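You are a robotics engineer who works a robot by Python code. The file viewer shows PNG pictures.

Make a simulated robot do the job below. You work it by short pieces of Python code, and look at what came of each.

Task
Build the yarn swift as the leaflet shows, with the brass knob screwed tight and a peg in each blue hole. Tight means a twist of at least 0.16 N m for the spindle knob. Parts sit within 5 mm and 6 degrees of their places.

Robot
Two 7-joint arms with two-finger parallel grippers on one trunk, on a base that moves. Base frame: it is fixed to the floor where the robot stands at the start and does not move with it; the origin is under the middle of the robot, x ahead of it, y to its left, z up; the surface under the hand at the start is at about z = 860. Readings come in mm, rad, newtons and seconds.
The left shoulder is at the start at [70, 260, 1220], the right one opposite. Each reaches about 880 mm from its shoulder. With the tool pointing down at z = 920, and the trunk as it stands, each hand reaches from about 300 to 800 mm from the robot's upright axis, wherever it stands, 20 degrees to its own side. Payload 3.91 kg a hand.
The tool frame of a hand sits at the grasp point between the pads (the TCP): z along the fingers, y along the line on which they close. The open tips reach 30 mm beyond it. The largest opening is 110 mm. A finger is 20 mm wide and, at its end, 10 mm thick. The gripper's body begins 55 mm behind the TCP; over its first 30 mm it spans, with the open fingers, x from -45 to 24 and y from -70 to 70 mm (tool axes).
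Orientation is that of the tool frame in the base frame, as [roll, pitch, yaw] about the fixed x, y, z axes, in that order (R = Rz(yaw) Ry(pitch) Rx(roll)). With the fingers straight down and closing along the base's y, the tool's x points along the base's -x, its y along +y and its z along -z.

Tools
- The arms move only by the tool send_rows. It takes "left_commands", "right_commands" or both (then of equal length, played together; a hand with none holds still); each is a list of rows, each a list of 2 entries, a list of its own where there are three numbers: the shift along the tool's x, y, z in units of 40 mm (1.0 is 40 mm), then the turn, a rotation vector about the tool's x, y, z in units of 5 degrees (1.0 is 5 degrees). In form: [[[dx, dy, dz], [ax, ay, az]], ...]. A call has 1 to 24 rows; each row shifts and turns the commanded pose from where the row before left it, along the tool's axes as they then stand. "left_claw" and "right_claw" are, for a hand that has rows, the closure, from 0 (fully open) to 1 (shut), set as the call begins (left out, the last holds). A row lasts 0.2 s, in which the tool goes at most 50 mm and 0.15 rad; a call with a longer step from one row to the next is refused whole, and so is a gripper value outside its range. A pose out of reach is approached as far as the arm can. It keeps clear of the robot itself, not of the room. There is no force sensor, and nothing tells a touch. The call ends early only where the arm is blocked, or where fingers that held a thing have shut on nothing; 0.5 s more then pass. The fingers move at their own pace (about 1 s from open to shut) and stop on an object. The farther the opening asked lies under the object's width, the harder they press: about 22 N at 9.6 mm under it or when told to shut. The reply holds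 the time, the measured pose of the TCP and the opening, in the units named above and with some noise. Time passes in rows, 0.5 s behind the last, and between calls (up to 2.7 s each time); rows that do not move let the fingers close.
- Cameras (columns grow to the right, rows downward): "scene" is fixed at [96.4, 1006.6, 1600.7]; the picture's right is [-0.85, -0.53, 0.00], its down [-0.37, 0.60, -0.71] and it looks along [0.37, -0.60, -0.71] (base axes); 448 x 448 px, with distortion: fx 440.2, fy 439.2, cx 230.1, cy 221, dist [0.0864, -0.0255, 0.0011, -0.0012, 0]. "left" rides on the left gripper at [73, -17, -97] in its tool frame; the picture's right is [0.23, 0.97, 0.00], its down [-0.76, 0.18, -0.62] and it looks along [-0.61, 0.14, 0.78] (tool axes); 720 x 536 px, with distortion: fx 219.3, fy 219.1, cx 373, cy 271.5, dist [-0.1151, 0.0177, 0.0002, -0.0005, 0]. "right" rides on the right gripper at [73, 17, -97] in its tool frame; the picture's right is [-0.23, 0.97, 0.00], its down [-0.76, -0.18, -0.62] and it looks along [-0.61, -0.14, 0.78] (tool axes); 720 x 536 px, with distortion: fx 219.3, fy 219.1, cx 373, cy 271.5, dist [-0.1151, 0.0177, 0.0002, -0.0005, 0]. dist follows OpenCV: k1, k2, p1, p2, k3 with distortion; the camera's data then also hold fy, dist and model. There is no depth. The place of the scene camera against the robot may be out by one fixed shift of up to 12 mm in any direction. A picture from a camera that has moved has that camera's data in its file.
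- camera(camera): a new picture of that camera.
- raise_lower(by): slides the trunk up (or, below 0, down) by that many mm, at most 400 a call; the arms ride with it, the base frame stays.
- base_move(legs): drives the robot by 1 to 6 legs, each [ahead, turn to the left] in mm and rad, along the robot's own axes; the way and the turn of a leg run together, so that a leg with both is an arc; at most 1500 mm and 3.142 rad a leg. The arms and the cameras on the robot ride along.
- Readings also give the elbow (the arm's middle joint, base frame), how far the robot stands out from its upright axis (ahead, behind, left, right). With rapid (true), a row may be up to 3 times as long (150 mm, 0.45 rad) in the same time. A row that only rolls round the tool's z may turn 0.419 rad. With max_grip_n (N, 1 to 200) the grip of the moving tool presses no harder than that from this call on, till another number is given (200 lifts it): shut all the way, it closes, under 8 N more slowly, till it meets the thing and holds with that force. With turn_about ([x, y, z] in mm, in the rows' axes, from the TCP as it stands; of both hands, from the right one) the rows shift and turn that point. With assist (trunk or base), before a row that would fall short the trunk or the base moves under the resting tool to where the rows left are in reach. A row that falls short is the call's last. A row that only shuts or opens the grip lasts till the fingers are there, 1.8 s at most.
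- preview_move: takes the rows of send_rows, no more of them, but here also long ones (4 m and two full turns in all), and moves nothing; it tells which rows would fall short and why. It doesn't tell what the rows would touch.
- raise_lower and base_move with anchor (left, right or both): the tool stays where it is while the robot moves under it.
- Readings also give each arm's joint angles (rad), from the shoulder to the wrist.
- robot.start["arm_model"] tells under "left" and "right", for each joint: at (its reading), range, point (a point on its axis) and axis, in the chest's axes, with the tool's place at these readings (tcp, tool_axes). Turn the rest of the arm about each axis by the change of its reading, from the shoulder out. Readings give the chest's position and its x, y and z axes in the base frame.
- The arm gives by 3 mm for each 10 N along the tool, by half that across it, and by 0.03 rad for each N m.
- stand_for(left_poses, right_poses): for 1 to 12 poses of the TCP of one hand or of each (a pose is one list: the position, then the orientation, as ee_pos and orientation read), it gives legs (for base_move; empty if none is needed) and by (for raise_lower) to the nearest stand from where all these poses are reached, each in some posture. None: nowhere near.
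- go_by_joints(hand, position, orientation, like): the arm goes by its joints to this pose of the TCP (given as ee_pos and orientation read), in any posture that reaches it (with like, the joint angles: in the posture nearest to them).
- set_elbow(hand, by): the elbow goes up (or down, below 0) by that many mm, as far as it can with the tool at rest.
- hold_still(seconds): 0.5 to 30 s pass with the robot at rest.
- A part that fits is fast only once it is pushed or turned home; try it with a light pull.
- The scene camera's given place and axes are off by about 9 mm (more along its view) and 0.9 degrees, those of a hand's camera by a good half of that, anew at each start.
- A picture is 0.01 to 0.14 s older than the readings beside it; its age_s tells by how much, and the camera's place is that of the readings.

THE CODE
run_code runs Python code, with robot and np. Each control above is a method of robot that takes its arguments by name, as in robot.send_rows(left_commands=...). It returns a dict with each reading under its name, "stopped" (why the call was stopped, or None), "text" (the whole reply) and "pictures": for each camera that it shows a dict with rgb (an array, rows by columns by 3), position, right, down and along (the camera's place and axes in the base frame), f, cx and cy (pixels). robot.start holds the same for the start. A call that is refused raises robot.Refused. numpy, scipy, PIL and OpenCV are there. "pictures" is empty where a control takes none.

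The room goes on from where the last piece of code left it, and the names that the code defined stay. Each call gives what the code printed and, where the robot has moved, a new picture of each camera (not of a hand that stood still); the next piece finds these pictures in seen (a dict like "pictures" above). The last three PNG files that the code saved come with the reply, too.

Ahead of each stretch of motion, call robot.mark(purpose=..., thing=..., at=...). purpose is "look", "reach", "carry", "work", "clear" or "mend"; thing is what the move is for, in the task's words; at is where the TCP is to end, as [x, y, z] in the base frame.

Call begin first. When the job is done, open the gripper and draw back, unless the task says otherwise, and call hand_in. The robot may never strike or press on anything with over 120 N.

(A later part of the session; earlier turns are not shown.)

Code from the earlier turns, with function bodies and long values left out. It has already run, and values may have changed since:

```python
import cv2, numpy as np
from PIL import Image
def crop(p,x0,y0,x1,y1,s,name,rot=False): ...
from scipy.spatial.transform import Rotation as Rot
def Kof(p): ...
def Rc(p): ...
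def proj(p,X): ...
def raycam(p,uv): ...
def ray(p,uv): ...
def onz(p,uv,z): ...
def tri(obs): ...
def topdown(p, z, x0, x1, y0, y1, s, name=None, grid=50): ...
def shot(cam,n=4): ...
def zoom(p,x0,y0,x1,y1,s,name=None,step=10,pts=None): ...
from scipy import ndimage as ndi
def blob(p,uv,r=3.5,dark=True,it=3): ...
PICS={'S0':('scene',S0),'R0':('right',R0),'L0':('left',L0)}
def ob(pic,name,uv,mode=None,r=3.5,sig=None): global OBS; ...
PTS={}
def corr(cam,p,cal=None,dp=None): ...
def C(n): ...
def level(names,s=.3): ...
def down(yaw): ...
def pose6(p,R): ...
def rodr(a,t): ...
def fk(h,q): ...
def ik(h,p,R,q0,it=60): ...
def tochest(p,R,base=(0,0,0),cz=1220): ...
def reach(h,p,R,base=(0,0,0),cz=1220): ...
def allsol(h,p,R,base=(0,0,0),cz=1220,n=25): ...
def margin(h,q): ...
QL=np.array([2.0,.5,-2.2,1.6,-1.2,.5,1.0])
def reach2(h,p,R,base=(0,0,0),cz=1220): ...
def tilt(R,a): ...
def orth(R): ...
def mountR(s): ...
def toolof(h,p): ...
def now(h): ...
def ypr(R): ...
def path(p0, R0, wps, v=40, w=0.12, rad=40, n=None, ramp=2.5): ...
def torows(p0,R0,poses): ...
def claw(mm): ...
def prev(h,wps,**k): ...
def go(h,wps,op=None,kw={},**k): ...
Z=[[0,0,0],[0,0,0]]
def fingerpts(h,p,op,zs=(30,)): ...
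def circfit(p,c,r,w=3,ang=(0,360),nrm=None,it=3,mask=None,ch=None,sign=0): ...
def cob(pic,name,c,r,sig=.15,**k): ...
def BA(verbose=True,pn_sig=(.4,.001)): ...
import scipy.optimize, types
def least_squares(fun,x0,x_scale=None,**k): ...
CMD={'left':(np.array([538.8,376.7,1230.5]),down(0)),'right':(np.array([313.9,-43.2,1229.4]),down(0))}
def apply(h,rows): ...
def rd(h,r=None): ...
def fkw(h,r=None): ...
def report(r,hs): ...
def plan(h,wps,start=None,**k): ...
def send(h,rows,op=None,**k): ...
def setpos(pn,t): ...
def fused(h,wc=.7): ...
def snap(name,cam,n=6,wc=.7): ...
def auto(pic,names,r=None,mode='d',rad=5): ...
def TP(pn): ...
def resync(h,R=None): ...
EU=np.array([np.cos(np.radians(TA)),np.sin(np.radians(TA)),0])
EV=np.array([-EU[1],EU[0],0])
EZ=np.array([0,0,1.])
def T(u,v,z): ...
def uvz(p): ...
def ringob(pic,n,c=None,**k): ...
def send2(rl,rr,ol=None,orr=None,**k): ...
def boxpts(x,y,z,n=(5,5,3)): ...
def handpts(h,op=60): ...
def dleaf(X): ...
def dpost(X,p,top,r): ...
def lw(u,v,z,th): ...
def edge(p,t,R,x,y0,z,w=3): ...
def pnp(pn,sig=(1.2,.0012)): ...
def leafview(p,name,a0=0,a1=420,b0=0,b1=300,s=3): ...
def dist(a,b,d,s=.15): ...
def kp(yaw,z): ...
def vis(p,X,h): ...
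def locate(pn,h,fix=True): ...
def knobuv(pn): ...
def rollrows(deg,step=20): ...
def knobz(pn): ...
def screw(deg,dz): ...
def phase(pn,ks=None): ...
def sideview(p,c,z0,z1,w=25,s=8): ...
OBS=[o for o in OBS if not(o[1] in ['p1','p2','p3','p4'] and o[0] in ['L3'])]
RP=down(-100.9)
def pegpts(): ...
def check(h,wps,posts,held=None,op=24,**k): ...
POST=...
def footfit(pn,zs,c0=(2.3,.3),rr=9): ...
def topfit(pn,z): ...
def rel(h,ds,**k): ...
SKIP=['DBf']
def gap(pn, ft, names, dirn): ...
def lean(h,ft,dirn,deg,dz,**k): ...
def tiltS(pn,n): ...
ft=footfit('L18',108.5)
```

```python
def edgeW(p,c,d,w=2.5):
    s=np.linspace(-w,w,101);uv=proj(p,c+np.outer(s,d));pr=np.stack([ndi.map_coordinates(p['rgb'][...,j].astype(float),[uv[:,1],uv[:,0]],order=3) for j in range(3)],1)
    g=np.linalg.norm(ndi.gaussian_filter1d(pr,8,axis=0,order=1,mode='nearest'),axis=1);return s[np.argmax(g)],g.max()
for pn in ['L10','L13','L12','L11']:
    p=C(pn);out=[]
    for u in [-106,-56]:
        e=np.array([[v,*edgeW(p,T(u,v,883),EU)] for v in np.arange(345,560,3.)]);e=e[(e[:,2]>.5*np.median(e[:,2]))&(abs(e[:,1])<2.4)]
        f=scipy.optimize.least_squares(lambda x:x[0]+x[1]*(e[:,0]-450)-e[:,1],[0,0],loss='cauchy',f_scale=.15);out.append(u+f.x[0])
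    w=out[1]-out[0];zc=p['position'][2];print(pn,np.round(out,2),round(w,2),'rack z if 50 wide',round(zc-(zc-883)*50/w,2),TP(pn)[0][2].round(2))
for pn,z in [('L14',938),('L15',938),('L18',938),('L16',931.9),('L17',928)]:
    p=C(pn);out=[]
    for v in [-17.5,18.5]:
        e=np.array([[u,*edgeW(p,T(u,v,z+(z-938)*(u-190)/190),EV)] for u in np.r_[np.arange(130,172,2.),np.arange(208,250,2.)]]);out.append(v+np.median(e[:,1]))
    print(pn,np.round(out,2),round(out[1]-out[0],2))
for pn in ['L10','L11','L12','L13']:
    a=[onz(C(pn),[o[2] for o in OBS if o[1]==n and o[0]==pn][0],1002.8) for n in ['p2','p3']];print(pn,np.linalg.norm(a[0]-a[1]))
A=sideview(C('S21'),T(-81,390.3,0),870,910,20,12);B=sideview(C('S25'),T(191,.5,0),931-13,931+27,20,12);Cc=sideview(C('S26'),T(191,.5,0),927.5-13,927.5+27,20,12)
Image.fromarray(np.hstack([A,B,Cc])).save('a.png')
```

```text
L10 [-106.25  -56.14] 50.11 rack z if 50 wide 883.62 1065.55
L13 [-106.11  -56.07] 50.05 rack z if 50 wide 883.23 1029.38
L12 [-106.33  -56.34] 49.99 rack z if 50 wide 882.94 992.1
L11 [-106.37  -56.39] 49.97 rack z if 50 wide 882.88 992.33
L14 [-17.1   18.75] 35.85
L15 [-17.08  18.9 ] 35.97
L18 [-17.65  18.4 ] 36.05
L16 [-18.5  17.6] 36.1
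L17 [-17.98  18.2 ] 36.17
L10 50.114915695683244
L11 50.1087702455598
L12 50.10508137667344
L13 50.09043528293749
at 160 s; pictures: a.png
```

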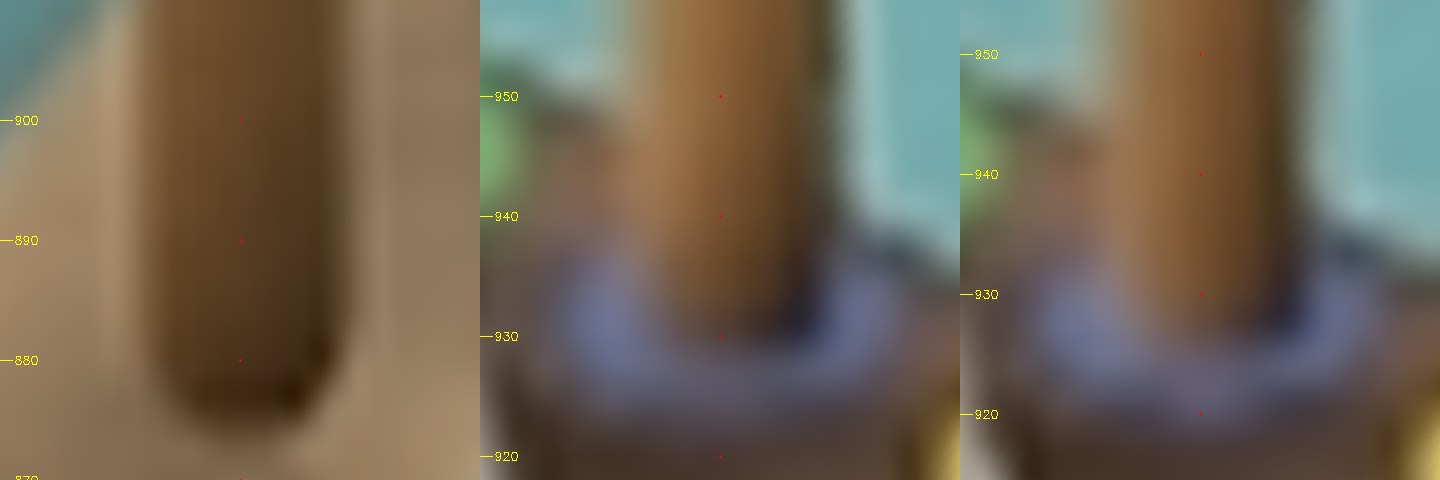

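```python
r=lean('left',ft,EU,1.1,-8.3,n=4)
snap('L19','left',wc=0);snap('S28','scene');ft=footfit('L19',109.2);gap('L19',ft,0,EU);tiltS('S28','DBn')
robot.mark(purpose='clear',thing='first peg',at=[612,8,1108])
r=send('left',[Z],op=50)
snap('L20','left',wc=0);snap('S29','scene');ft=footfit('L20',109.2);tp=topfit('L20',-10.8);gap('L20',ft,0,EU);tiltS('S29','DBn')
zoom(PICS['S29'][1],240,50,300,120,14,'a.png');
```

```text
left t 161.1 open 22.9 q [ 1.848 -0.127 -2.15   1.058 -1.154  0.531  1.068] chest [1.4, -1.5, 1282.1]
    cmd [ 614.7    6.7 1046.2] [-100.9    0.1   -0. ]
    cam [ 615.9    5.6 1043.9] [-100.61   -0.13    0.24]
    read [ 614.5    4.6 1045.3] [-100.7    -0.21    0.34]
    fk [ 615.     3.2 1045.2] [-100.71   -0.06    0.25]
L19 foot [1.85 0.85] rms 0.08 world [616.6    6.33 935.67]
L19 gap by ring centre -0.71, by spacing 0.04, arm z 935.63 [374.11 196.63] 0.04
DBn dz 1.8
left t 161.9 open 49.9 q [ 1.848 -0.124 -2.149  1.061 -1.154  0.527  1.07 ] chest [1.2, -1.2, 1282.0]
    cmd [ 614.7    6.7 1046.2] [-100.9    0.1   -0. ]
    cam [ 614.9    5.5 1043.4] [-100.59   -0.11    0.2 ]
    read [ 614.     6.  1045.1] [-100.7    -0.21    0.34]
    fk [ 615.3    4.5 1045.1] [-100.58   -0.18    0.28]
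L20 foot [0.92 1.59] rms 0.03 world [616.83   6.18 935.42]
L20 top [  0.29   2.23 -10.8 ] 7.06
L20 gap by ring centre -0.83, by spacing -2.07, arm z 937.48 [374.39 197.74] 0.03
DBn dz -0.1
at 162 s; pictures: scene, left, a.png
```

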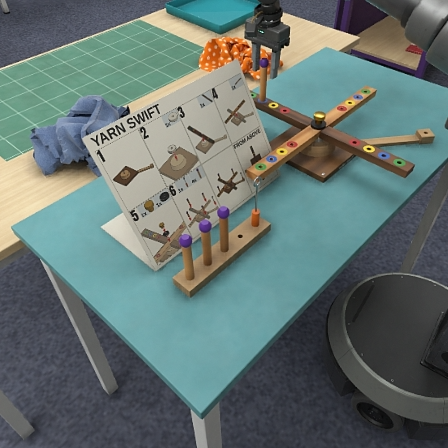

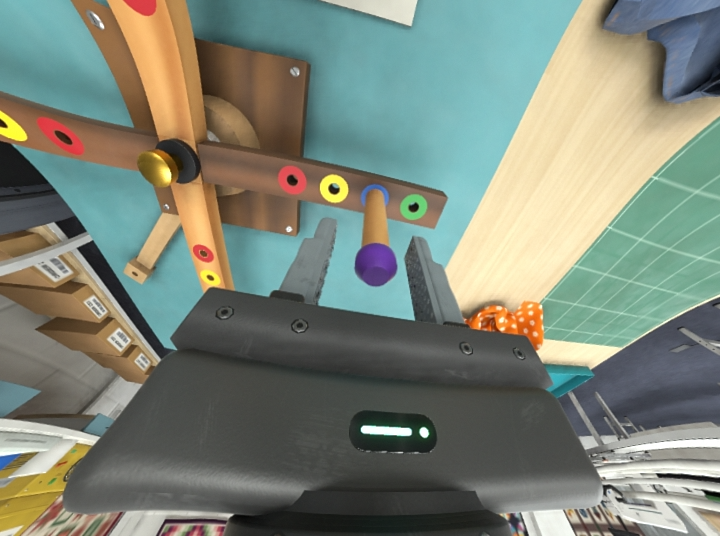

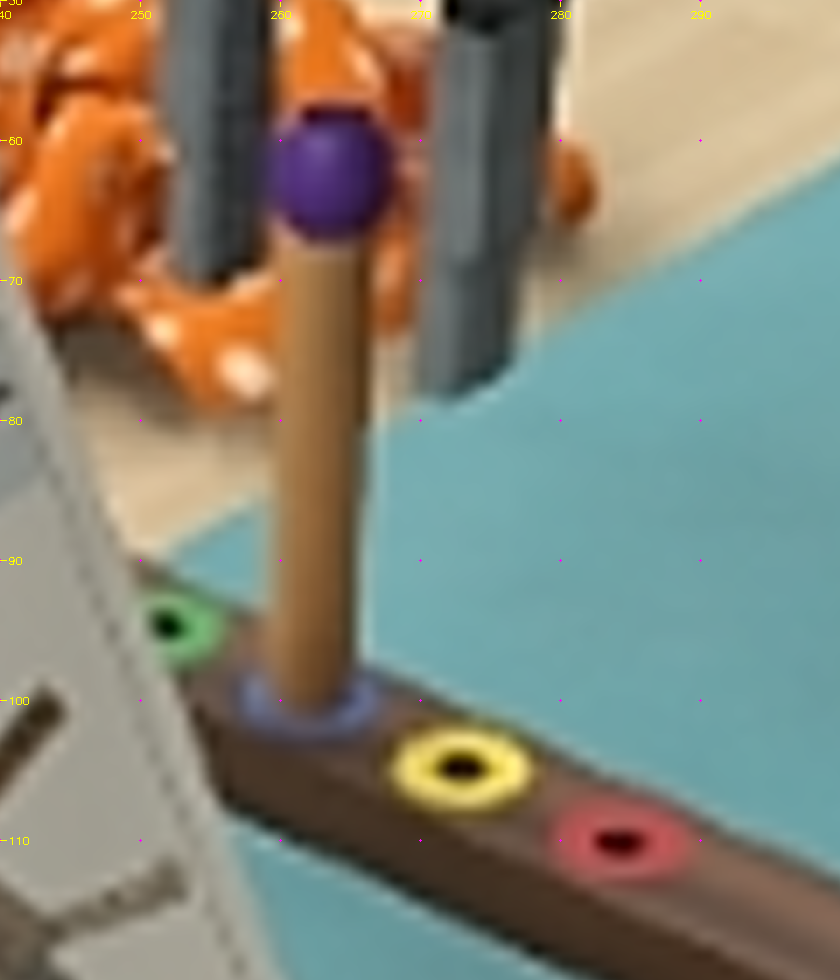

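```python
POST['pf']=(PTS['DBf'],1058,12);POST.pop('p2')
g=PTS['p2']*[1,1,0]+[.9,1.3,0]
robot.mark(purpose='reach',thing='second peg',at=[g[0],g[1],992])
p,_=CMD['left']
rows=check('left',[([p[0],p[1],1112],RP),(T(90,40,1112),RP),(T(-10,170,1105),RP),(T(-75,370,1082),RP),(g+[0,0,1058],RP),(g+[0,0,992],RP)],POST,op=50,v=38,rad=22)
r=send('left',rows)
snap('L21','left',wc=0)
for n in ['p2','p3','p4']:
    f=circfit(C('L21'),PTS[n],7,w=2.5);print(n,uvz(f['c']).round(1),f['rms'].round(2))
tp=topfit('L21',-10.8)
```

```text
leaflet [42, 58, 79, 78, 81, 89, 67, 52, 58, 75, 86, 93, 101, 109, 116, 122, 121, 115, 100, 88, 82]
p3 41; p4 74; guide 36; knob 119; pf 21; 
21 rows: every row is in reach
left t 166.5 open 49.9 q [ 2.059  1.213 -2.332  1.918 -1.236  0.051  0.503] chest [1.1, -0.9, 1282.2]
    cmd [434.4 491.2 992. ] [-100.9    0.    -0. ]
    cam [433.9 490.2 991. ] [-100.62   -0.03    0.15]
    read [432.3 490.6 992.1] [-100.82   -0.03    0.23]
    fk [433.8 489.5 993.3] [-100.61   -0.03    0.27]
p2 [ -80.3  440.1 1002.8] 0.12
p3 [ -80.3  489.9 1002.8] 0.13
p4 [ -79.9  541.  1002.8] 0.41
L21 top [  0.     0.74 -10.81] 6.88
at 167 s; pictures: scene, left
```

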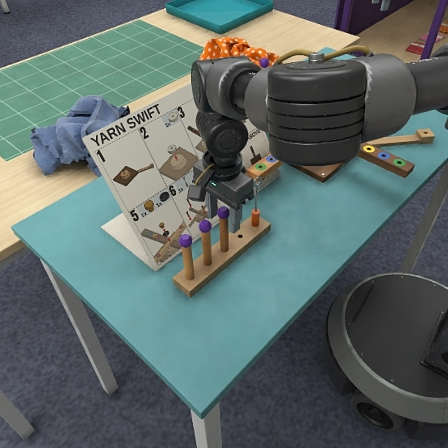

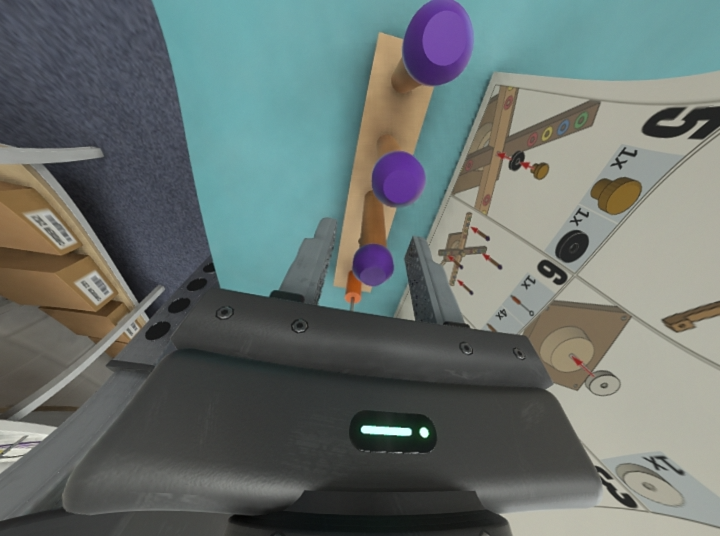

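```python
r=send('left',[Z],op=0);assert 20<r['left_opening']<26
snap('L22','left',wc=0);ft=footfit('L22',109.2,(0,.3));tp=topfit('L22',-10.8)
robot.mark(purpose='carry',thing='second peg',at=[394.5,-143.7,1047])
p,_=CMD['left']
rows=check('left',[(p+[0,0,45],RP),(T(-35,385,1092),RP),(T(-35,280,1108),RP),(T(-40,0,1108),RP),(T(-5,-165,1098),RP),(PTS['LBr']*[1,1,0]+[0,1.5,1078],RP)],POST,pegpts(),v=36,rad=18,ramp=3.5)
r=send('left',rows)
t,R=locate('L23','left');ft=footfit('L23',109.2,(0,.3));tp=topfit('L23',-10.8)
zoom(PICS['L23'][1],330,150,420,295,7,'a.png',pts=proj(C('L23'),PTS['LBr']));
```

```text
left t 167.5 open 22.8 q [ 2.059  1.215 -2.332  1.918 -1.236  0.051  0.503] chest [1.0, -0.9, 1282.1]
    cmd [434.4 491.2 992. ] [-100.9    0.    -0. ]
    cam [433.9 489.9 991. ] [-100.63   -0.05    0.13]
    read [432.3 490.4 992.1] [-100.82   -0.03    0.23]
    fk [433.3 489.8 993. ] [-100.51   -0.04    0.23]
L22 foot [-2.39 -0.78] rms 0.22 world [432.12 488.05 882.97]
L22 top [ -0.08   0.12 -10.81] 6.89
leaflet [67, 70, 77, 74, 70, 70, 73, 75, 77, 78, 78, 79, 80, 93, 115, 142, 170, 198, 212, 226, 245, 259, 265, 267]
p3 29; p4 77; guide 25; knob 15; pf 171; 
24 rows: every row is in reach
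left t 172.7 open 22.8 q [ 2.002 -0.353 -1.859  1.571 -1.131  0.401  1.805] chest [0.8, -0.4, 1280.4]
    cmd [ 394.4 -142.2 1078. ] [-100.9   -0.    -0. ]
    cam [ 395.6 -144.8 1074.5] [-100.66   -0.05    0.26]
    read [ 396.4 -144.  1076.6] [-100.82   -0.03    0.29]
    fk [ 395.6 -143.6 1075.3] [-100.69   -0.18    0.33]
{'LRr': [0.3, 0.1], 'LYr': [0.2, 0.2], 'LBr': [-0.0, 0.2], 'sNE': [0.8, 0.2], 'sSE': [0.5, 0.3]}
pnp L23 [ 395.64 -144.16 1075.55] [-100.63   -0.03    0.25] res 1.0
L23 foot [-0.54  0.15] rms 0.36 world [ 395.84 -144.26  966.35]
L23 top [ -0.08   0.12 -10.81] 6.86
at 173 s; pictures: scene, left, a.png
```

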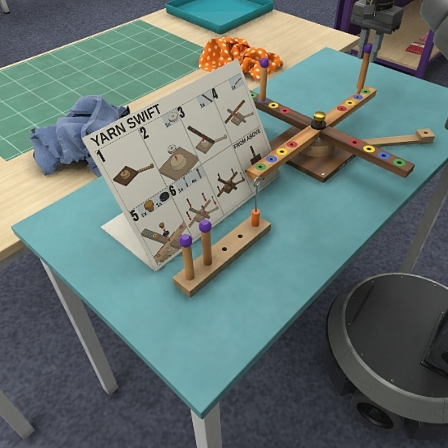

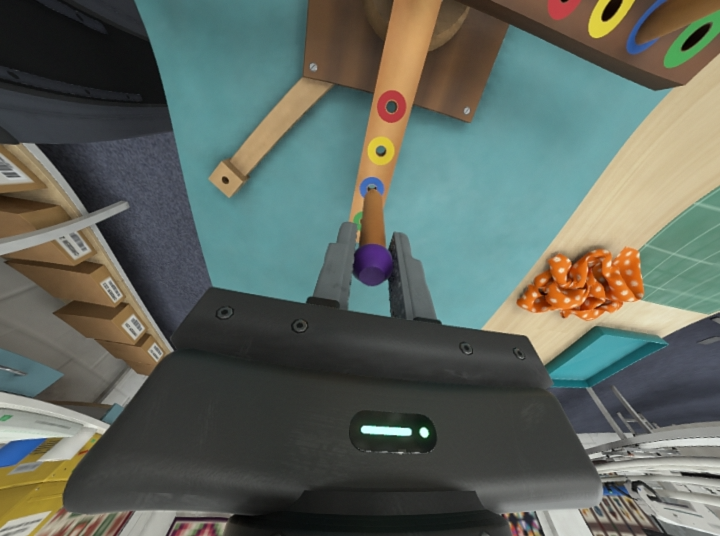

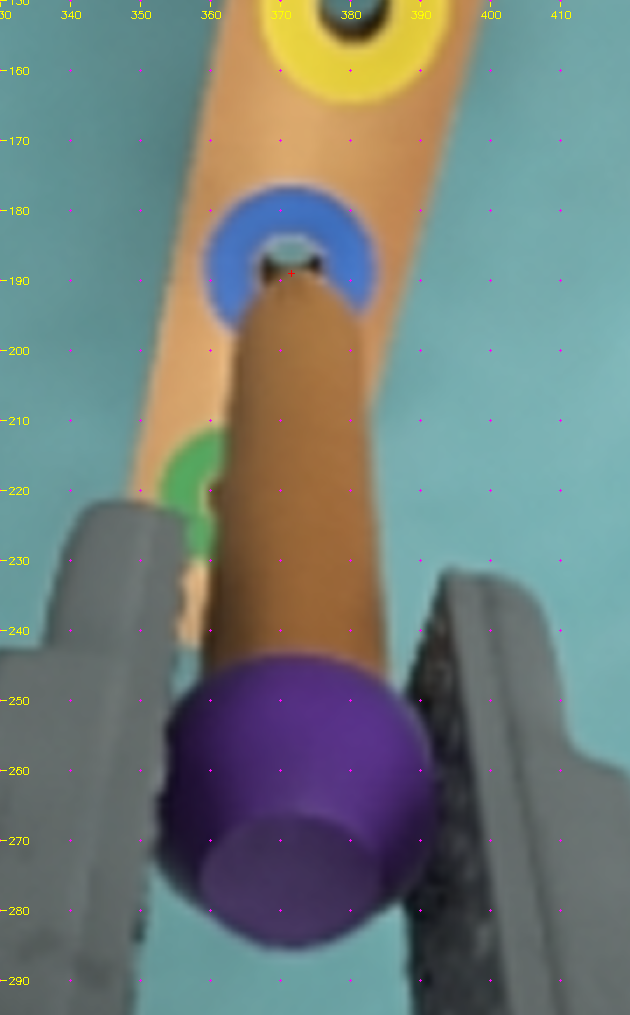

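```python
def gap(pn,ft,dirn,nb=(-80,-40)):
    p=C(pn);t,R=TP(pn);y=ypr(R)[0];F=t+R@ft
    fb=circfit(p,F-[0,0,2],13.4,w=2.5,ang=[(y+85,y+300)],ch=(1,0,-1));d=ray(p,fb['uv']);o=p['position'];ax=R[:,2]
    s=np.linalg.lstsq(np.c_[d,-ax],F-o,rcond=None)[0]
    fy=circfit(p,fb['c']+nb[0]*dirn,13.4,w=3);L=np.linalg.norm(fy['c']-fb['c']);z=o[2]-(o[2]-fb['c'][2])*80/L
    print(pn,'gap by ring centre %.2f, by spacing %.2f, arm z %.2f'%(s[1],F[2]-z,z),fb['uv'].round(2),round(fb['rms'],2))
r=rel('left',[(-1.6,.7,-5),(-1.6,.7,-30.5)],v=7,rad=2)
snap('L24','left',wc=0);snap('S30','scene');ft=footfit('L24',109.2,(0,.3));tp=topfit('L24',-10.8);gap('L24',ft,-EV);tiltS('S30','LGl')
zoom(PICS['S30'][1],330,45,390,115,14,'a.png');zoom(PICS['L24'][1],330,150,420,295,7,'b.png');
```

```text
left t 174.4 open 22.8 q [ 1.941 -0.368 -1.895  1.569 -1.114  0.344  1.812] chest [0.9, -0.2, 1280.4]
    cmd [ 392.8 -141.5 1047.5] [-100.9    0.    -0. ]
    cam [ 394.7 -144.  1044.5] [-100.61   -0.14    0.29]
    read [ 393.5 -143.8 1045.5] [-100.82   -0.03    0.29]
    fk [ 393.7 -143.9 1045.3] [-100.61   -0.13    0.31]
L24 foot [-0.58  0.24] rms 0.01 world [ 394.44 -144.02  935.9 ]
L24 top [ -0.12   0.07 -10.81] 6.84
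L24 gap by ring centre 0.33, by spacing 0.05, arm z 935.85 [372.68 198.45] 0.04
LGl dz 2.9
at 174 s; pictures: scene, left, a.png, b.png
```

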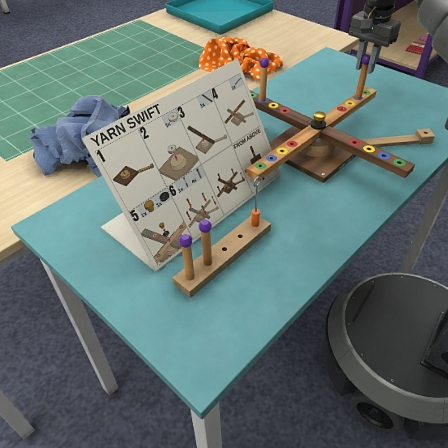

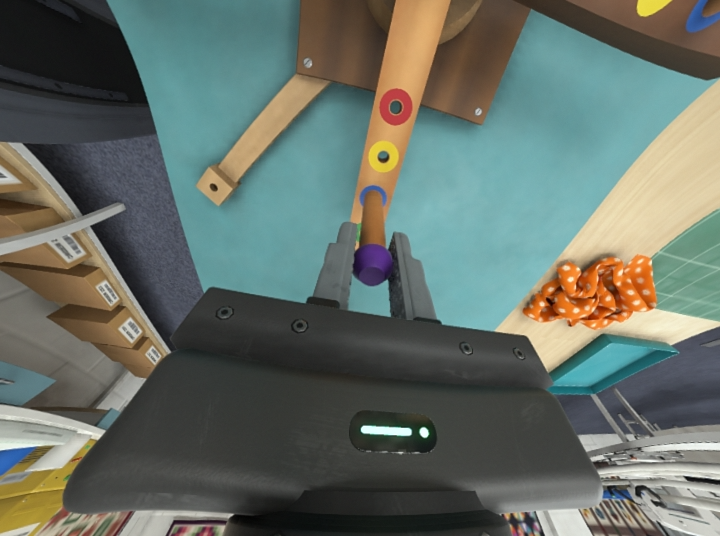

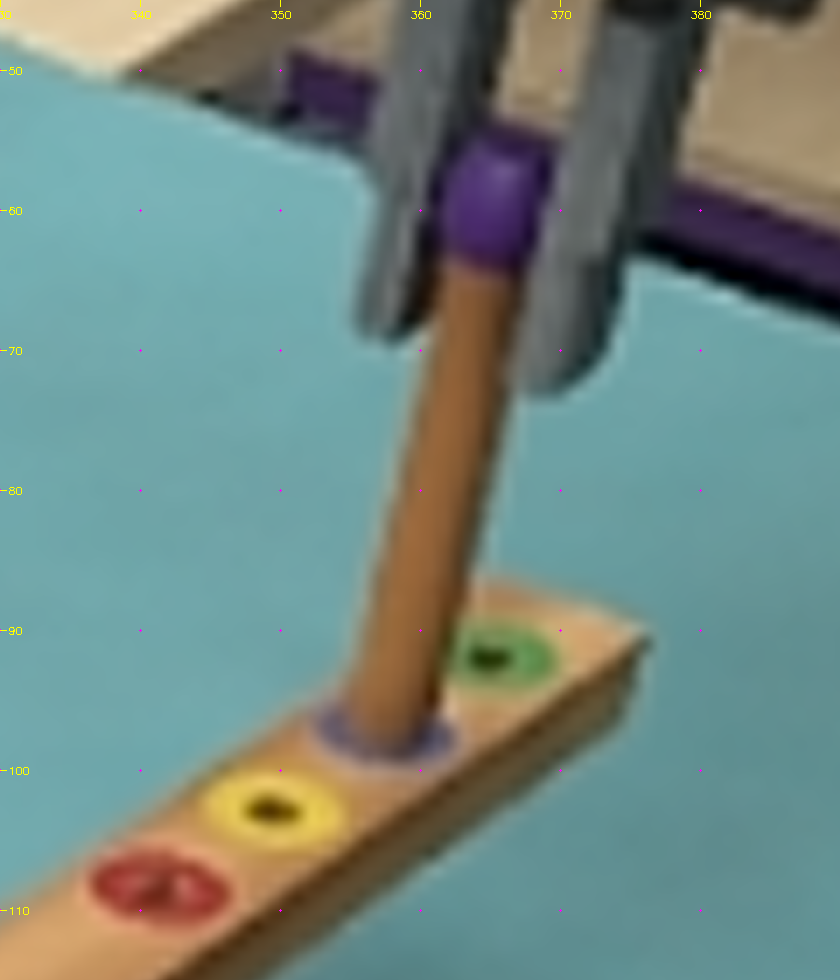

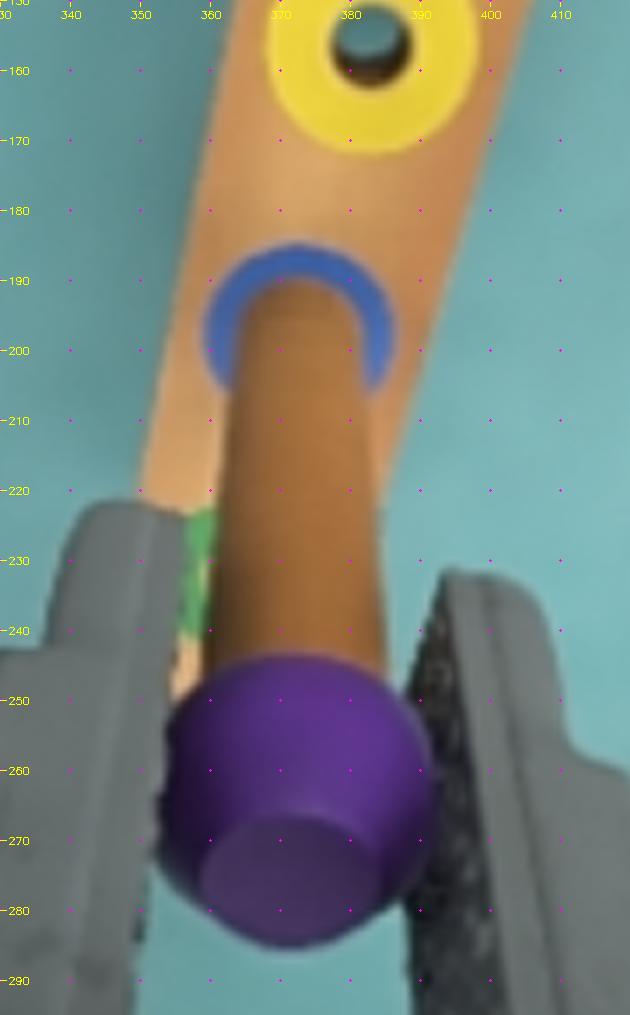

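```python
robot.mark(purpose='clear',thing='second peg',at=[393,-141,1110])
r=send('left',[Z],op=50)
POST['pr']=(PTS['LBr'],1058,12);POST.pop('p3');SKIP.append('LBr')
g=PTS['p3']*[1,1,0]+[1.2,1.1,0]
robot.mark(purpose='reach',thing='third peg',at=[g[0],g[1],992])
p,_=CMD['left']
rows=check('left',[([p[0]+2,p[1]+12,1110],RP),(T(-40,150,1110),RP),(T(-76,420,1082),RP),(g+[0,0,1058],RP),(g+[0,0,992],RP)],POST,op=50,v=38,rad=22)
r=send('left',rows)
snap('L25','left',wc=0)
for n in ['p3','p4']:
    f=circfit(C('L25'),PTS[n],7,w=2.5);print(n,uvz(f['c']).round(1),f['rms'].round(2))
tp=topfit('L25',-10.8)
```

```text
left t 175.2 open 49.8 q [ 1.941 -0.367 -1.895  1.573 -1.114  0.342  1.813] chest [1.0, -0.1, 1280.4]
    cmd [ 392.8 -141.5 1047.5] [-100.9    0.    -0. ]
    cam [ 393.1 -143.8 1043.2] [-100.63   -0.12    0.28]
    read [ 393.1 -143.3 1045.4] [-100.82   -0.03    0.29]
    fk [ 393.4 -143.1 1045. ] [-100.69   -0.16    0.35]
leaflet [261, 263, 259, 237, 215, 198, 180, 154, 131, 114, 107, 109, 112, 114, 116, 118, 120, 123, 124, 121, 115, 100, 87, 82]
p4 41; guide 41; knob 108; pf 163; pr 23; 
24 rows: every row is in reach
left t 180.5 open 49.8 q [ 2.032  1.257 -2.293  1.745 -1.269  0.082  0.304] chest [-0.1, -0.4, 1281.3]
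    cmd [444.3 540.2 992. ] [-100.9   -0.     0. ]
    cam [444.5 539.5 991.3] [-100.68   -0.09    0.21]
    read [443.8 540.3 991.4] [-100.82   -0.03    0.29]
    fk [443.6 539.5 992.1] [-100.58   -0.21    0.28]
p3 [ -80.6  490.7 1002.8] 0.11
p4 [ -80.1  539.9 1002.8] 0.37
L25 top [ -0.69  -0.34 -10.81] 6.95
at 181 s; pictures: scene, left
```

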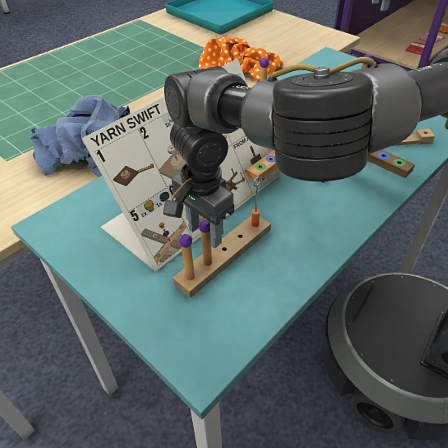

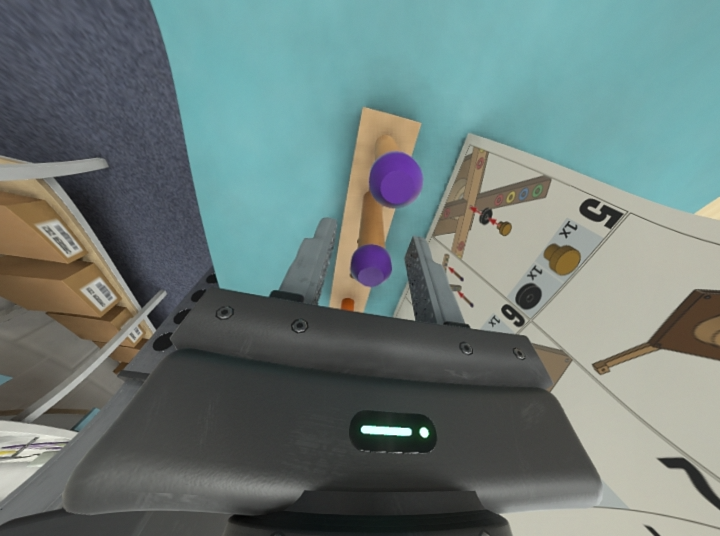

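```python
r=send('left',[Z],op=0);assert 20<r['left_opening']<26
snap('L26','left',wc=0);zs=TP('L26')[0][2]-882.9;print(zs);tp=topfit('L26',zs-120)
robot.mark(purpose='carry',thing='third peg',at=[465.6,229.4,1047])
p,_=CMD['left']
rows=check('left',[(p+[0,0,45],RP),(T(-35,410,1092),RP),(T(-20,290,1098),RP),(T(-2,205,1094),RP),(PTS['LBl']*[1,1,0]+[0,2,1078],RP)],POST,pegpts(),v=32,rad=18,ramp=3.5)
r=send('left',rows)
SKIP.append('LBl')
t,R=locate('L27','left');ft=footfit('L27',zs,(-.5,.3));tp=topfit('L27',zs-120)
fb=circfit(C('L27'),PTS['LBl'],13.4,w=2.5,ang=[(-15,200)],ch=(1,0,-1));print('hole',fb['c'],fb['r'])
zoom(PICS['L27'][1],330,150,420,295,7,'a.png',pts=proj(C('L27'),PTS['LBl']));leafview(C('L27'),'b.png',200,420,0,140,6)
```

```text
left t 181.3 open 23.1 q [ 2.03   1.255 -2.293  1.745 -1.269  0.082  0.304] chest [-0.1, -0.7, 1281.3]
    cmd [444.3 540.2 992. ] [-100.9   -0.     0. ]
    cam [444.8 539.3 991.3] [-100.68   -0.09    0.21]
    read [444.1 540.2 991.4] [-100.82   -0.03    0.29]
    fk [443.6 538.9 991.8] [-100.69   -0.09    0.33]
108.61956137792697
L26 top [ -0.19   0.27 -11.39] 6.87
leaflet [66, 68, 75, 76, 73, 71, 68, 65, 63, 61, 57, 52, 46, 40, 35, 32]
p4 29; guide 32; knob 168; pf 192; pr 333; 
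16 rows: every row is in reach
left t 185.0 open 23.1 q [ 2.03   0.614 -2.033  2.122 -1.223  0.216  1.312] chest [-0.1, -0.9, 1281.7]
    cmd [ 465.6  231.4 1078. ] [-100.9   -0.     0. ]
    cam [ 467.6  229.7 1075. ] [-100.67   -0.14    0.26]
    read [ 465.6  229.6 1077.8] [-100.82   -0.03    0.29]
    fk [ 465.6  228.6 1076.9] [-100.61   -0.21    0.27]
{'LGl': [1.5, 0.4]}
pnp L27 [ 464.72  229.08 1076.59] [-100.67   -0.13    0.26] res 1.2
L27 foot [-0.79 -0.86] rms 0.23 world [464.06 228.9  967.97]
L27 top [ -0.27   0.2  -11.39] 6.93
hole [465.23720437 229.4317327  937.94669803] 13.286369617640466
at 185 s; pictures: scene, left, a.png, b.png
```

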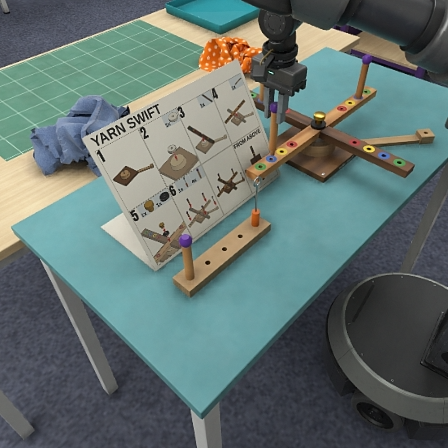

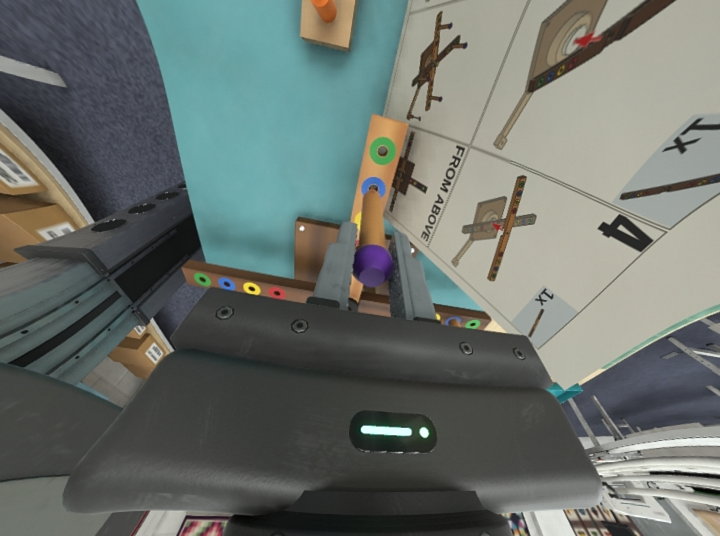

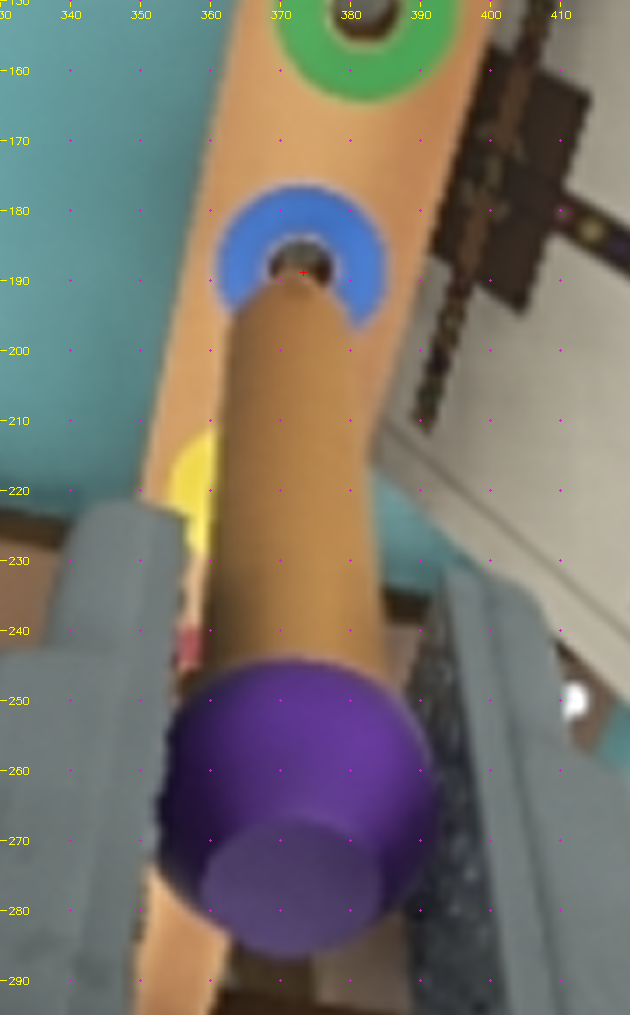

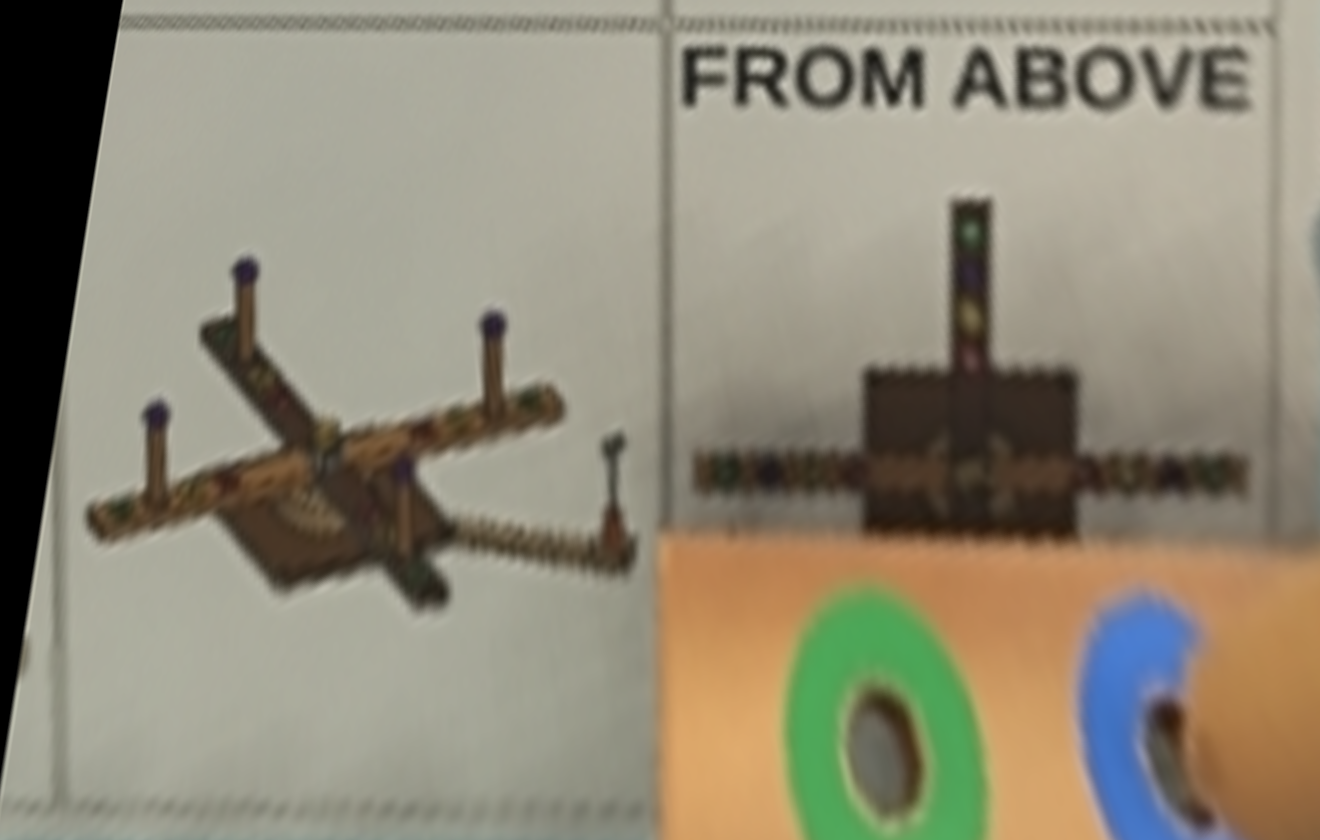

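```python
r=rel('left',[(1.2,.3,-5),(1.2,.3,-31.3)],v=7,rad=2)
def gap(pn,ft,dirn,nb=-80):
    p=C(pn);t,R=TP(pn);y=ypr(R)[0];F=t+R@ft
    fb=circfit(p,F-[0,0,2],13.4,w=2.5,ang=[(y+85,y+300)],ch=(1,0,-1));d=ray(p,fb['uv']);o=p['position'];ax=R[:,2]
    s=np.linalg.lstsq(np.c_[d,-ax],F-o,rcond=None)[0]
    fy=circfit(p,fb['c']+nb*dirn,13.4,w=3);L=np.linalg.norm(fy['c']-fb['c']);z=o[2]-(o[2]-fb['c'][2])*abs(nb)/L
    print(pn,'gap by ring centre %.2f, by spacing %.2f, arm z %.2f'%(s[1],F[2]-z,z),fb['uv'].round(2),round(fb['rms'],2))
snap('L28','left',wc=0);snap('S31','scene');ft=footfit('L28',zs,(-.7,-.5));tp=topfit('L28',zs-120);gap('L28',ft,EV,40);tiltS('S31','LGl')
zoom(PICS['S31'][1],240,105,300,180,13,'a.png');zoom(PICS['L28'][1],330,150,420,295,7,'b.png');leafview(C('L28'),'c.png',260,420,0,100,8)
```

```text
left t 186.9 open 23.1 q [ 1.969  0.606 -2.072  2.11  -1.183  0.143  1.302] chest [0.6, -1.1, 1284.1]
    cmd [ 466.8  231.7 1046.7] [-100.9    0.    -0. ]
    cam [ 467.1  231.  1044.6] [-100.67   -0.17    0.32]
    read [ 466.3  230.4 1045.7] [-100.82   -0.03    0.29]
    fk [ 466.9  229.4 1047.4] [-100.64   -0.11    0.27]
L28 foot [-1.19 -0.83] rms 0.06 world [466.15 229.64 937.48]
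L28 top [ -0.18   0.26 -11.39] 6.88
L28 gap by ring centre -0.27, by spacing -0.15, arm z 937.63 [371.56 199.22] 0.03
LGl dz -1.3
at 187 s; pictures: scene, left, a.png, b.png, c.png
```

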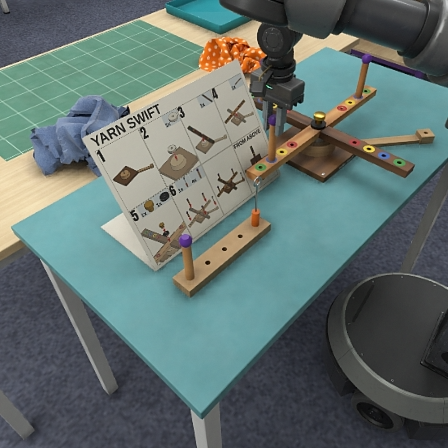

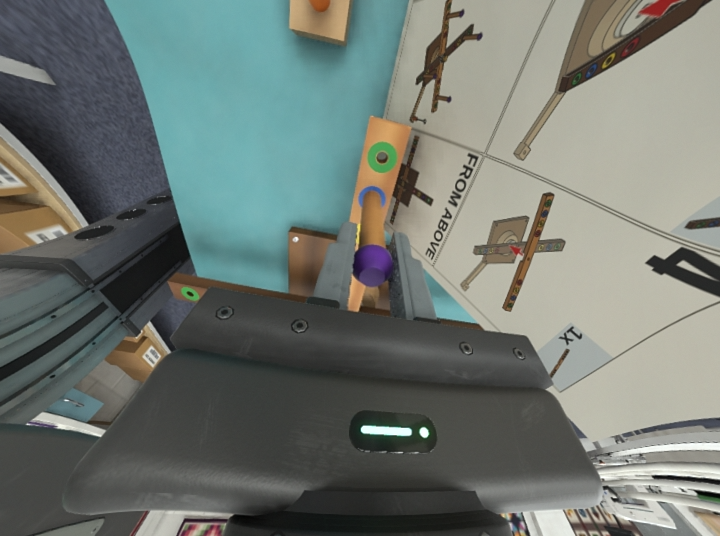

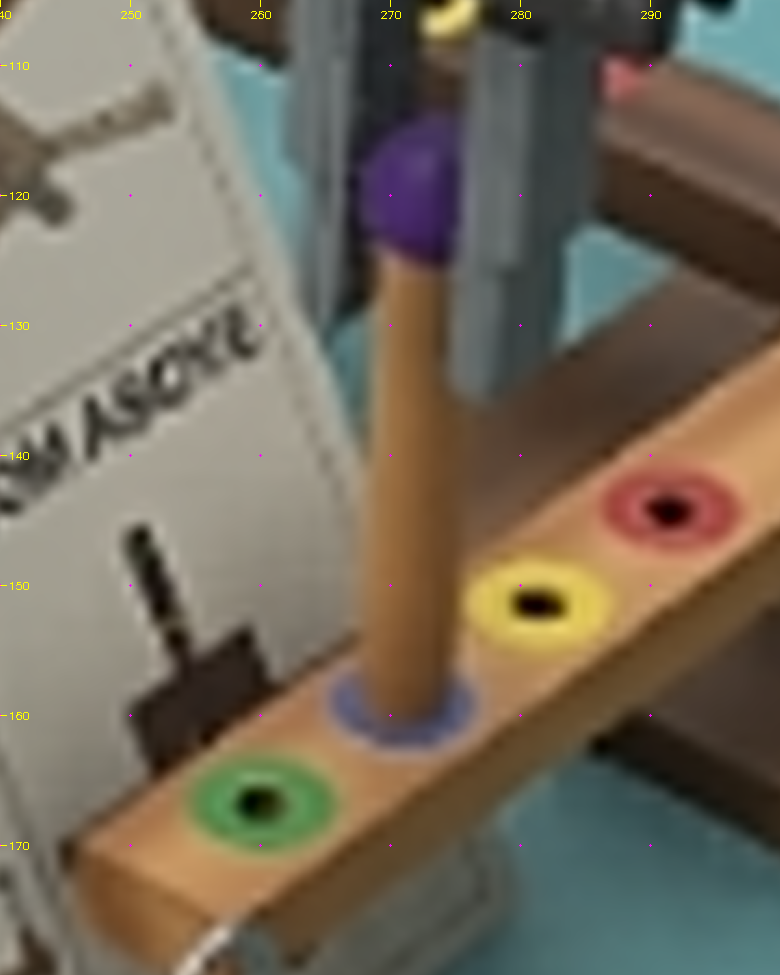

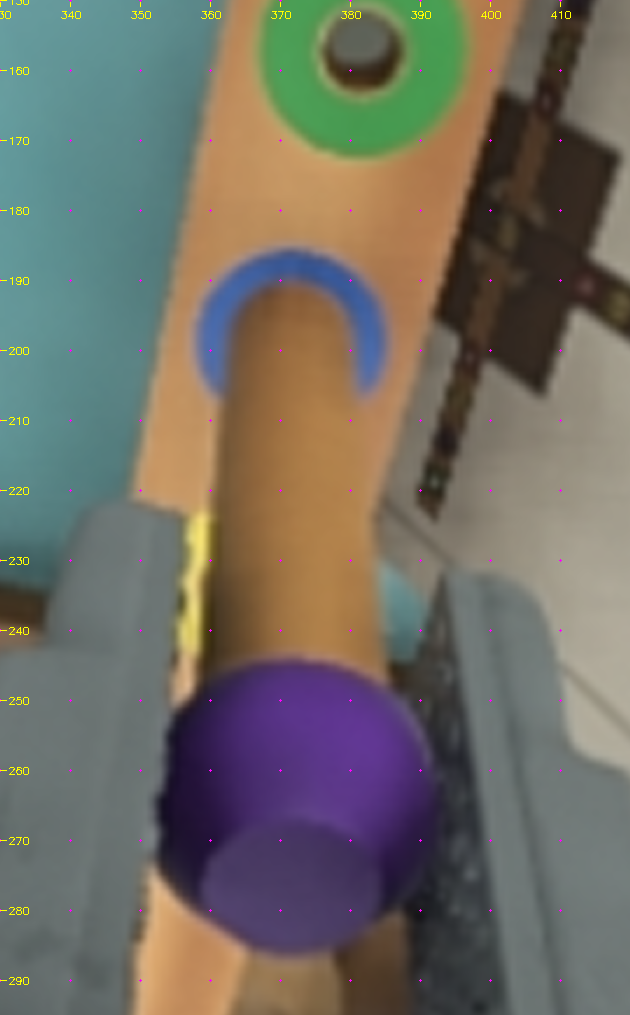

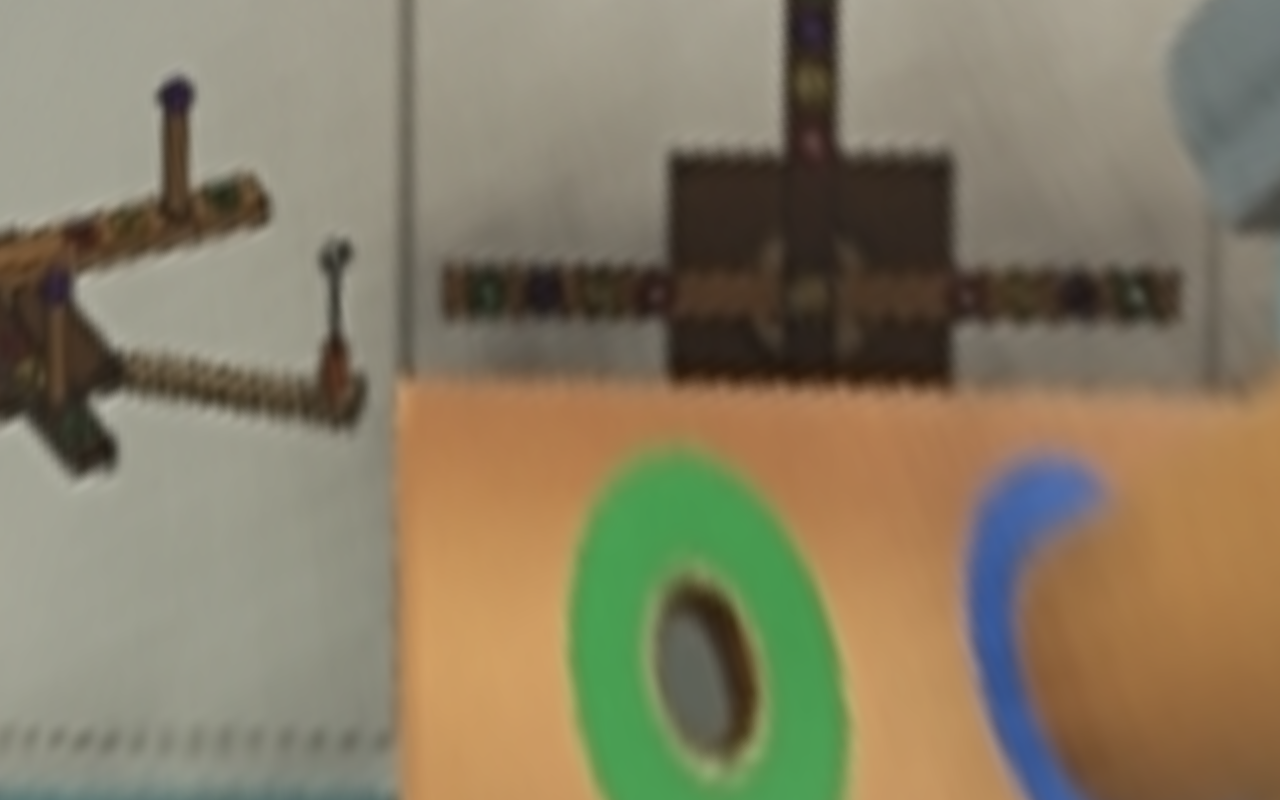

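```python
G0=PTS['gtop']*[1,1,0];GH=PTS['gh'].copy()
def gp(c,z,yaw,t): R=tilt(down(yaw),t);return (np.array([c[0],c[1],z])-R@[0,0,16],R)
def reach3(h,p,R,base,cz):
    pc,Rcc=tochest(p,R,base,cz);best=None
    for q7 in [0,-2.5,2.5]:
        q0=QL.copy();q0[6]=q7;q,e=ik(h,pc,Rcc,q0,60)
        if best is None or e<best[1]:best=(q,e)
        if e==0:break
    return best
for hd in [-2,-12]:
  for back in [70,130]:
    b=(-back*np.cos(np.radians(hd/2-1)),-back*np.sin(np.radians(hd/2-1)),np.radians(hd));print('stand',hd,back)
    print('  pegs',[(float(round(e,2)),q[[1,3,4]].round(2).tolist()) for q,e in [reach3('left',p,RP,b,1282) for p in [T(-81,540,992),T(-81,540,1050),T(-190,0,1047),T(-190,0,1100)]]])
    print('  top',[(float(round(e,2)),q[[1,3,4]].round(2).tolist()) for q,e in [reach3('left',GH*[1,1,0]+[0,0,z],RP,b,1282) for z in [1000,1060]]])
    for yaw,t in [(79.1,40),(59.1,40),(-100.9,-35)]:
        o=[reach3('left',*gp(c,z,yaw,t),b,1282) for c,z in [(G0,905),(G0,1000),(GH,1000),(GH,907)]]
        print('  ',yaw,t,[(float(round(e,2)),q[[1,3,4,6]].round(2).tolist()) for q,e in o])
```

```text
stand -2 70
  pegs [(0.0, [1.03, 1.29, -1.14]), (0.0, [1.02, 1.29, -1.27]), (0.0, [0.09, 2.47, -1.13]), (0.0, [0.14, 2.48, -1.1])]
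  top [(0.09, [-0.39, 1.84, -1.46]), (0.08, [-0.39, 1.88, -1.46])]
   79.1 40 [(0.0, [0.99, 1.47, -0.44, -2.63]), (0.0, [1.06, 1.59, -0.7, -2.64]), (0.0, [-0.04, 2.2, -0.7, -1.28]), (0.0, [-0.0, 2.05, -0.58, -1.6])]
   59.1 40 [(0.0, [0.86, 1.19, -1.09, 2.98]), (0.0, [0.92, 1.32, -1.29, 2.99]), (0.0, [-0.02, 2.06, -0.6, -1.66]), (0.0, [-0.03, 1.92, -0.54, -1.87])]
   -100.9 -35 [(0.0, [1.06, 1.49, -0.83, 0.35]), (0.0, [1.12, 1.6, -1.03, 0.4]), (0.0, [-0.09, 2.17, -0.85, 1.95]), (0.0, [-0.05, 2.03, -0.77, 1.65])]
stand -2 130
  pegs [(0.0, [0.83, 0.95, -1.11]), (0.0, [0.82, 0.96, -1.22]), (0.0, [0.18, 2.27, -1.18]), (0.0, [0.21, 2.28, -1.18])]
  top [(0.02, [-0.39, 1.65, -1.46]), (0.01, [-0.39, 1.68, -1.42])]
   79.1 40 [(0.0, [0.84, 1.22, -0.34, -2.54]), (0.0, [0.89, 1.36, -0.56, -2.58]), (0.0, [0.03, 2.06, -0.59, -1.43]), (0.0, [0.02, 1.92, -0.48, -1.66])]
   59.1 40 [(0.0, [0.59, 0.75, -1.15, 2.8]), (0.0, [0.65, 0.91, -1.33, 2.77]), (0.0, [0.01, 1.9, -0.53, -1.75]), (0.0, [-0.02, 1.77, -0.46, -1.93])]
   -100.9 -35 [(0.0, [0.89, 1.21, -0.87, 0.29]), (0.0, [0.95, 1.33, -1.04, 0.32]), (0.0, [0.0, 2.03, -0.83, 1.76]), (0.0, [0.01, 1.89, -0.75, 1.51])]
stand -12 70
  pegs [(0.0, [1.36, 1.41, -1.29]), (0.0, [1.35, 1.41, -1.45]), (0.07, [-0.17, 2.5, -0.27]), (0.08, [-0.14, 2.5, -0.18])]
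  top [(0.0, [-0.38, 1.93, -1.2]), (0.0, [-0.35, 1.97, -1.19])]
   79.1 40 [(0.0, [1.3, 1.59, -0.61, -2.74]), (0.0, [1.4, 1.69, -1.01, -2.78]), (0.0, [0.06, 2.31, -0.73, -1.14]), (0.0, [0.12, 2.16, -0.59, -1.52])]
   59.1 40 [(0.0, [1.18, 1.37, -1.14, 2.99]), (0.0, [1.25, 1.47, -1.42, 2.99]), (0.0, [0.12, 2.19, -0.61, -1.56]), (0.0, [0.12, 2.04, -0.52, -1.81])]
   -100.9 -35 [(0.0, [1.34, 1.63, -0.81, 0.35]), (0.0, [1.43, 1.73, -1.13, 0.38]), (0.0, [0.01, 2.29, -0.87, 2.12]), (0.0, [0.06, 2.14, -0.77, 1.78])]
stand -12 130
  pegs [(0.0, [1.16, 1.18, -1.17]), (0.0, [1.15, 1.17, -1.33]), (0.0, [0.3, 2.43, -1.17]), (0.0, [0.34, 2.44, -1.17])]
  top [(0.0, [-0.3, 1.79, -1.22]), (0.0, [-0.28, 1.83, -1.23])]
   79.1 40 [(0.0, [1.13, 1.4, -0.46, -2.64]), (0.0, [1.21, 1.5, -0.8, -2.71]), (0.0, [0.16, 2.18, -0.61, -1.32]), (0.0, [0.16, 2.03, -0.47, -1.59])]
   59.1 40 [(0.0, [0.97, 1.1, -1.08, 2.95]), (0.0, [1.03, 1.22, -1.29, 2.93]), (0.0, [0.17, 2.04, -0.54, -1.68]), (0.0, [0.14, 1.9, -0.45, -1.87])]
   -100.9 -35 [(0.0, [1.19, 1.42, -0.81, 0.35]), (0.0, [1.25, 1.52, -1.07, 0.35]), (0.0, [0.12, 2.15, -0.84, 1.9]), (0.0, [0.14, 2.01, -0.74, 1.62])]
at 187 s; pictures: none, as the robot has not moved
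```

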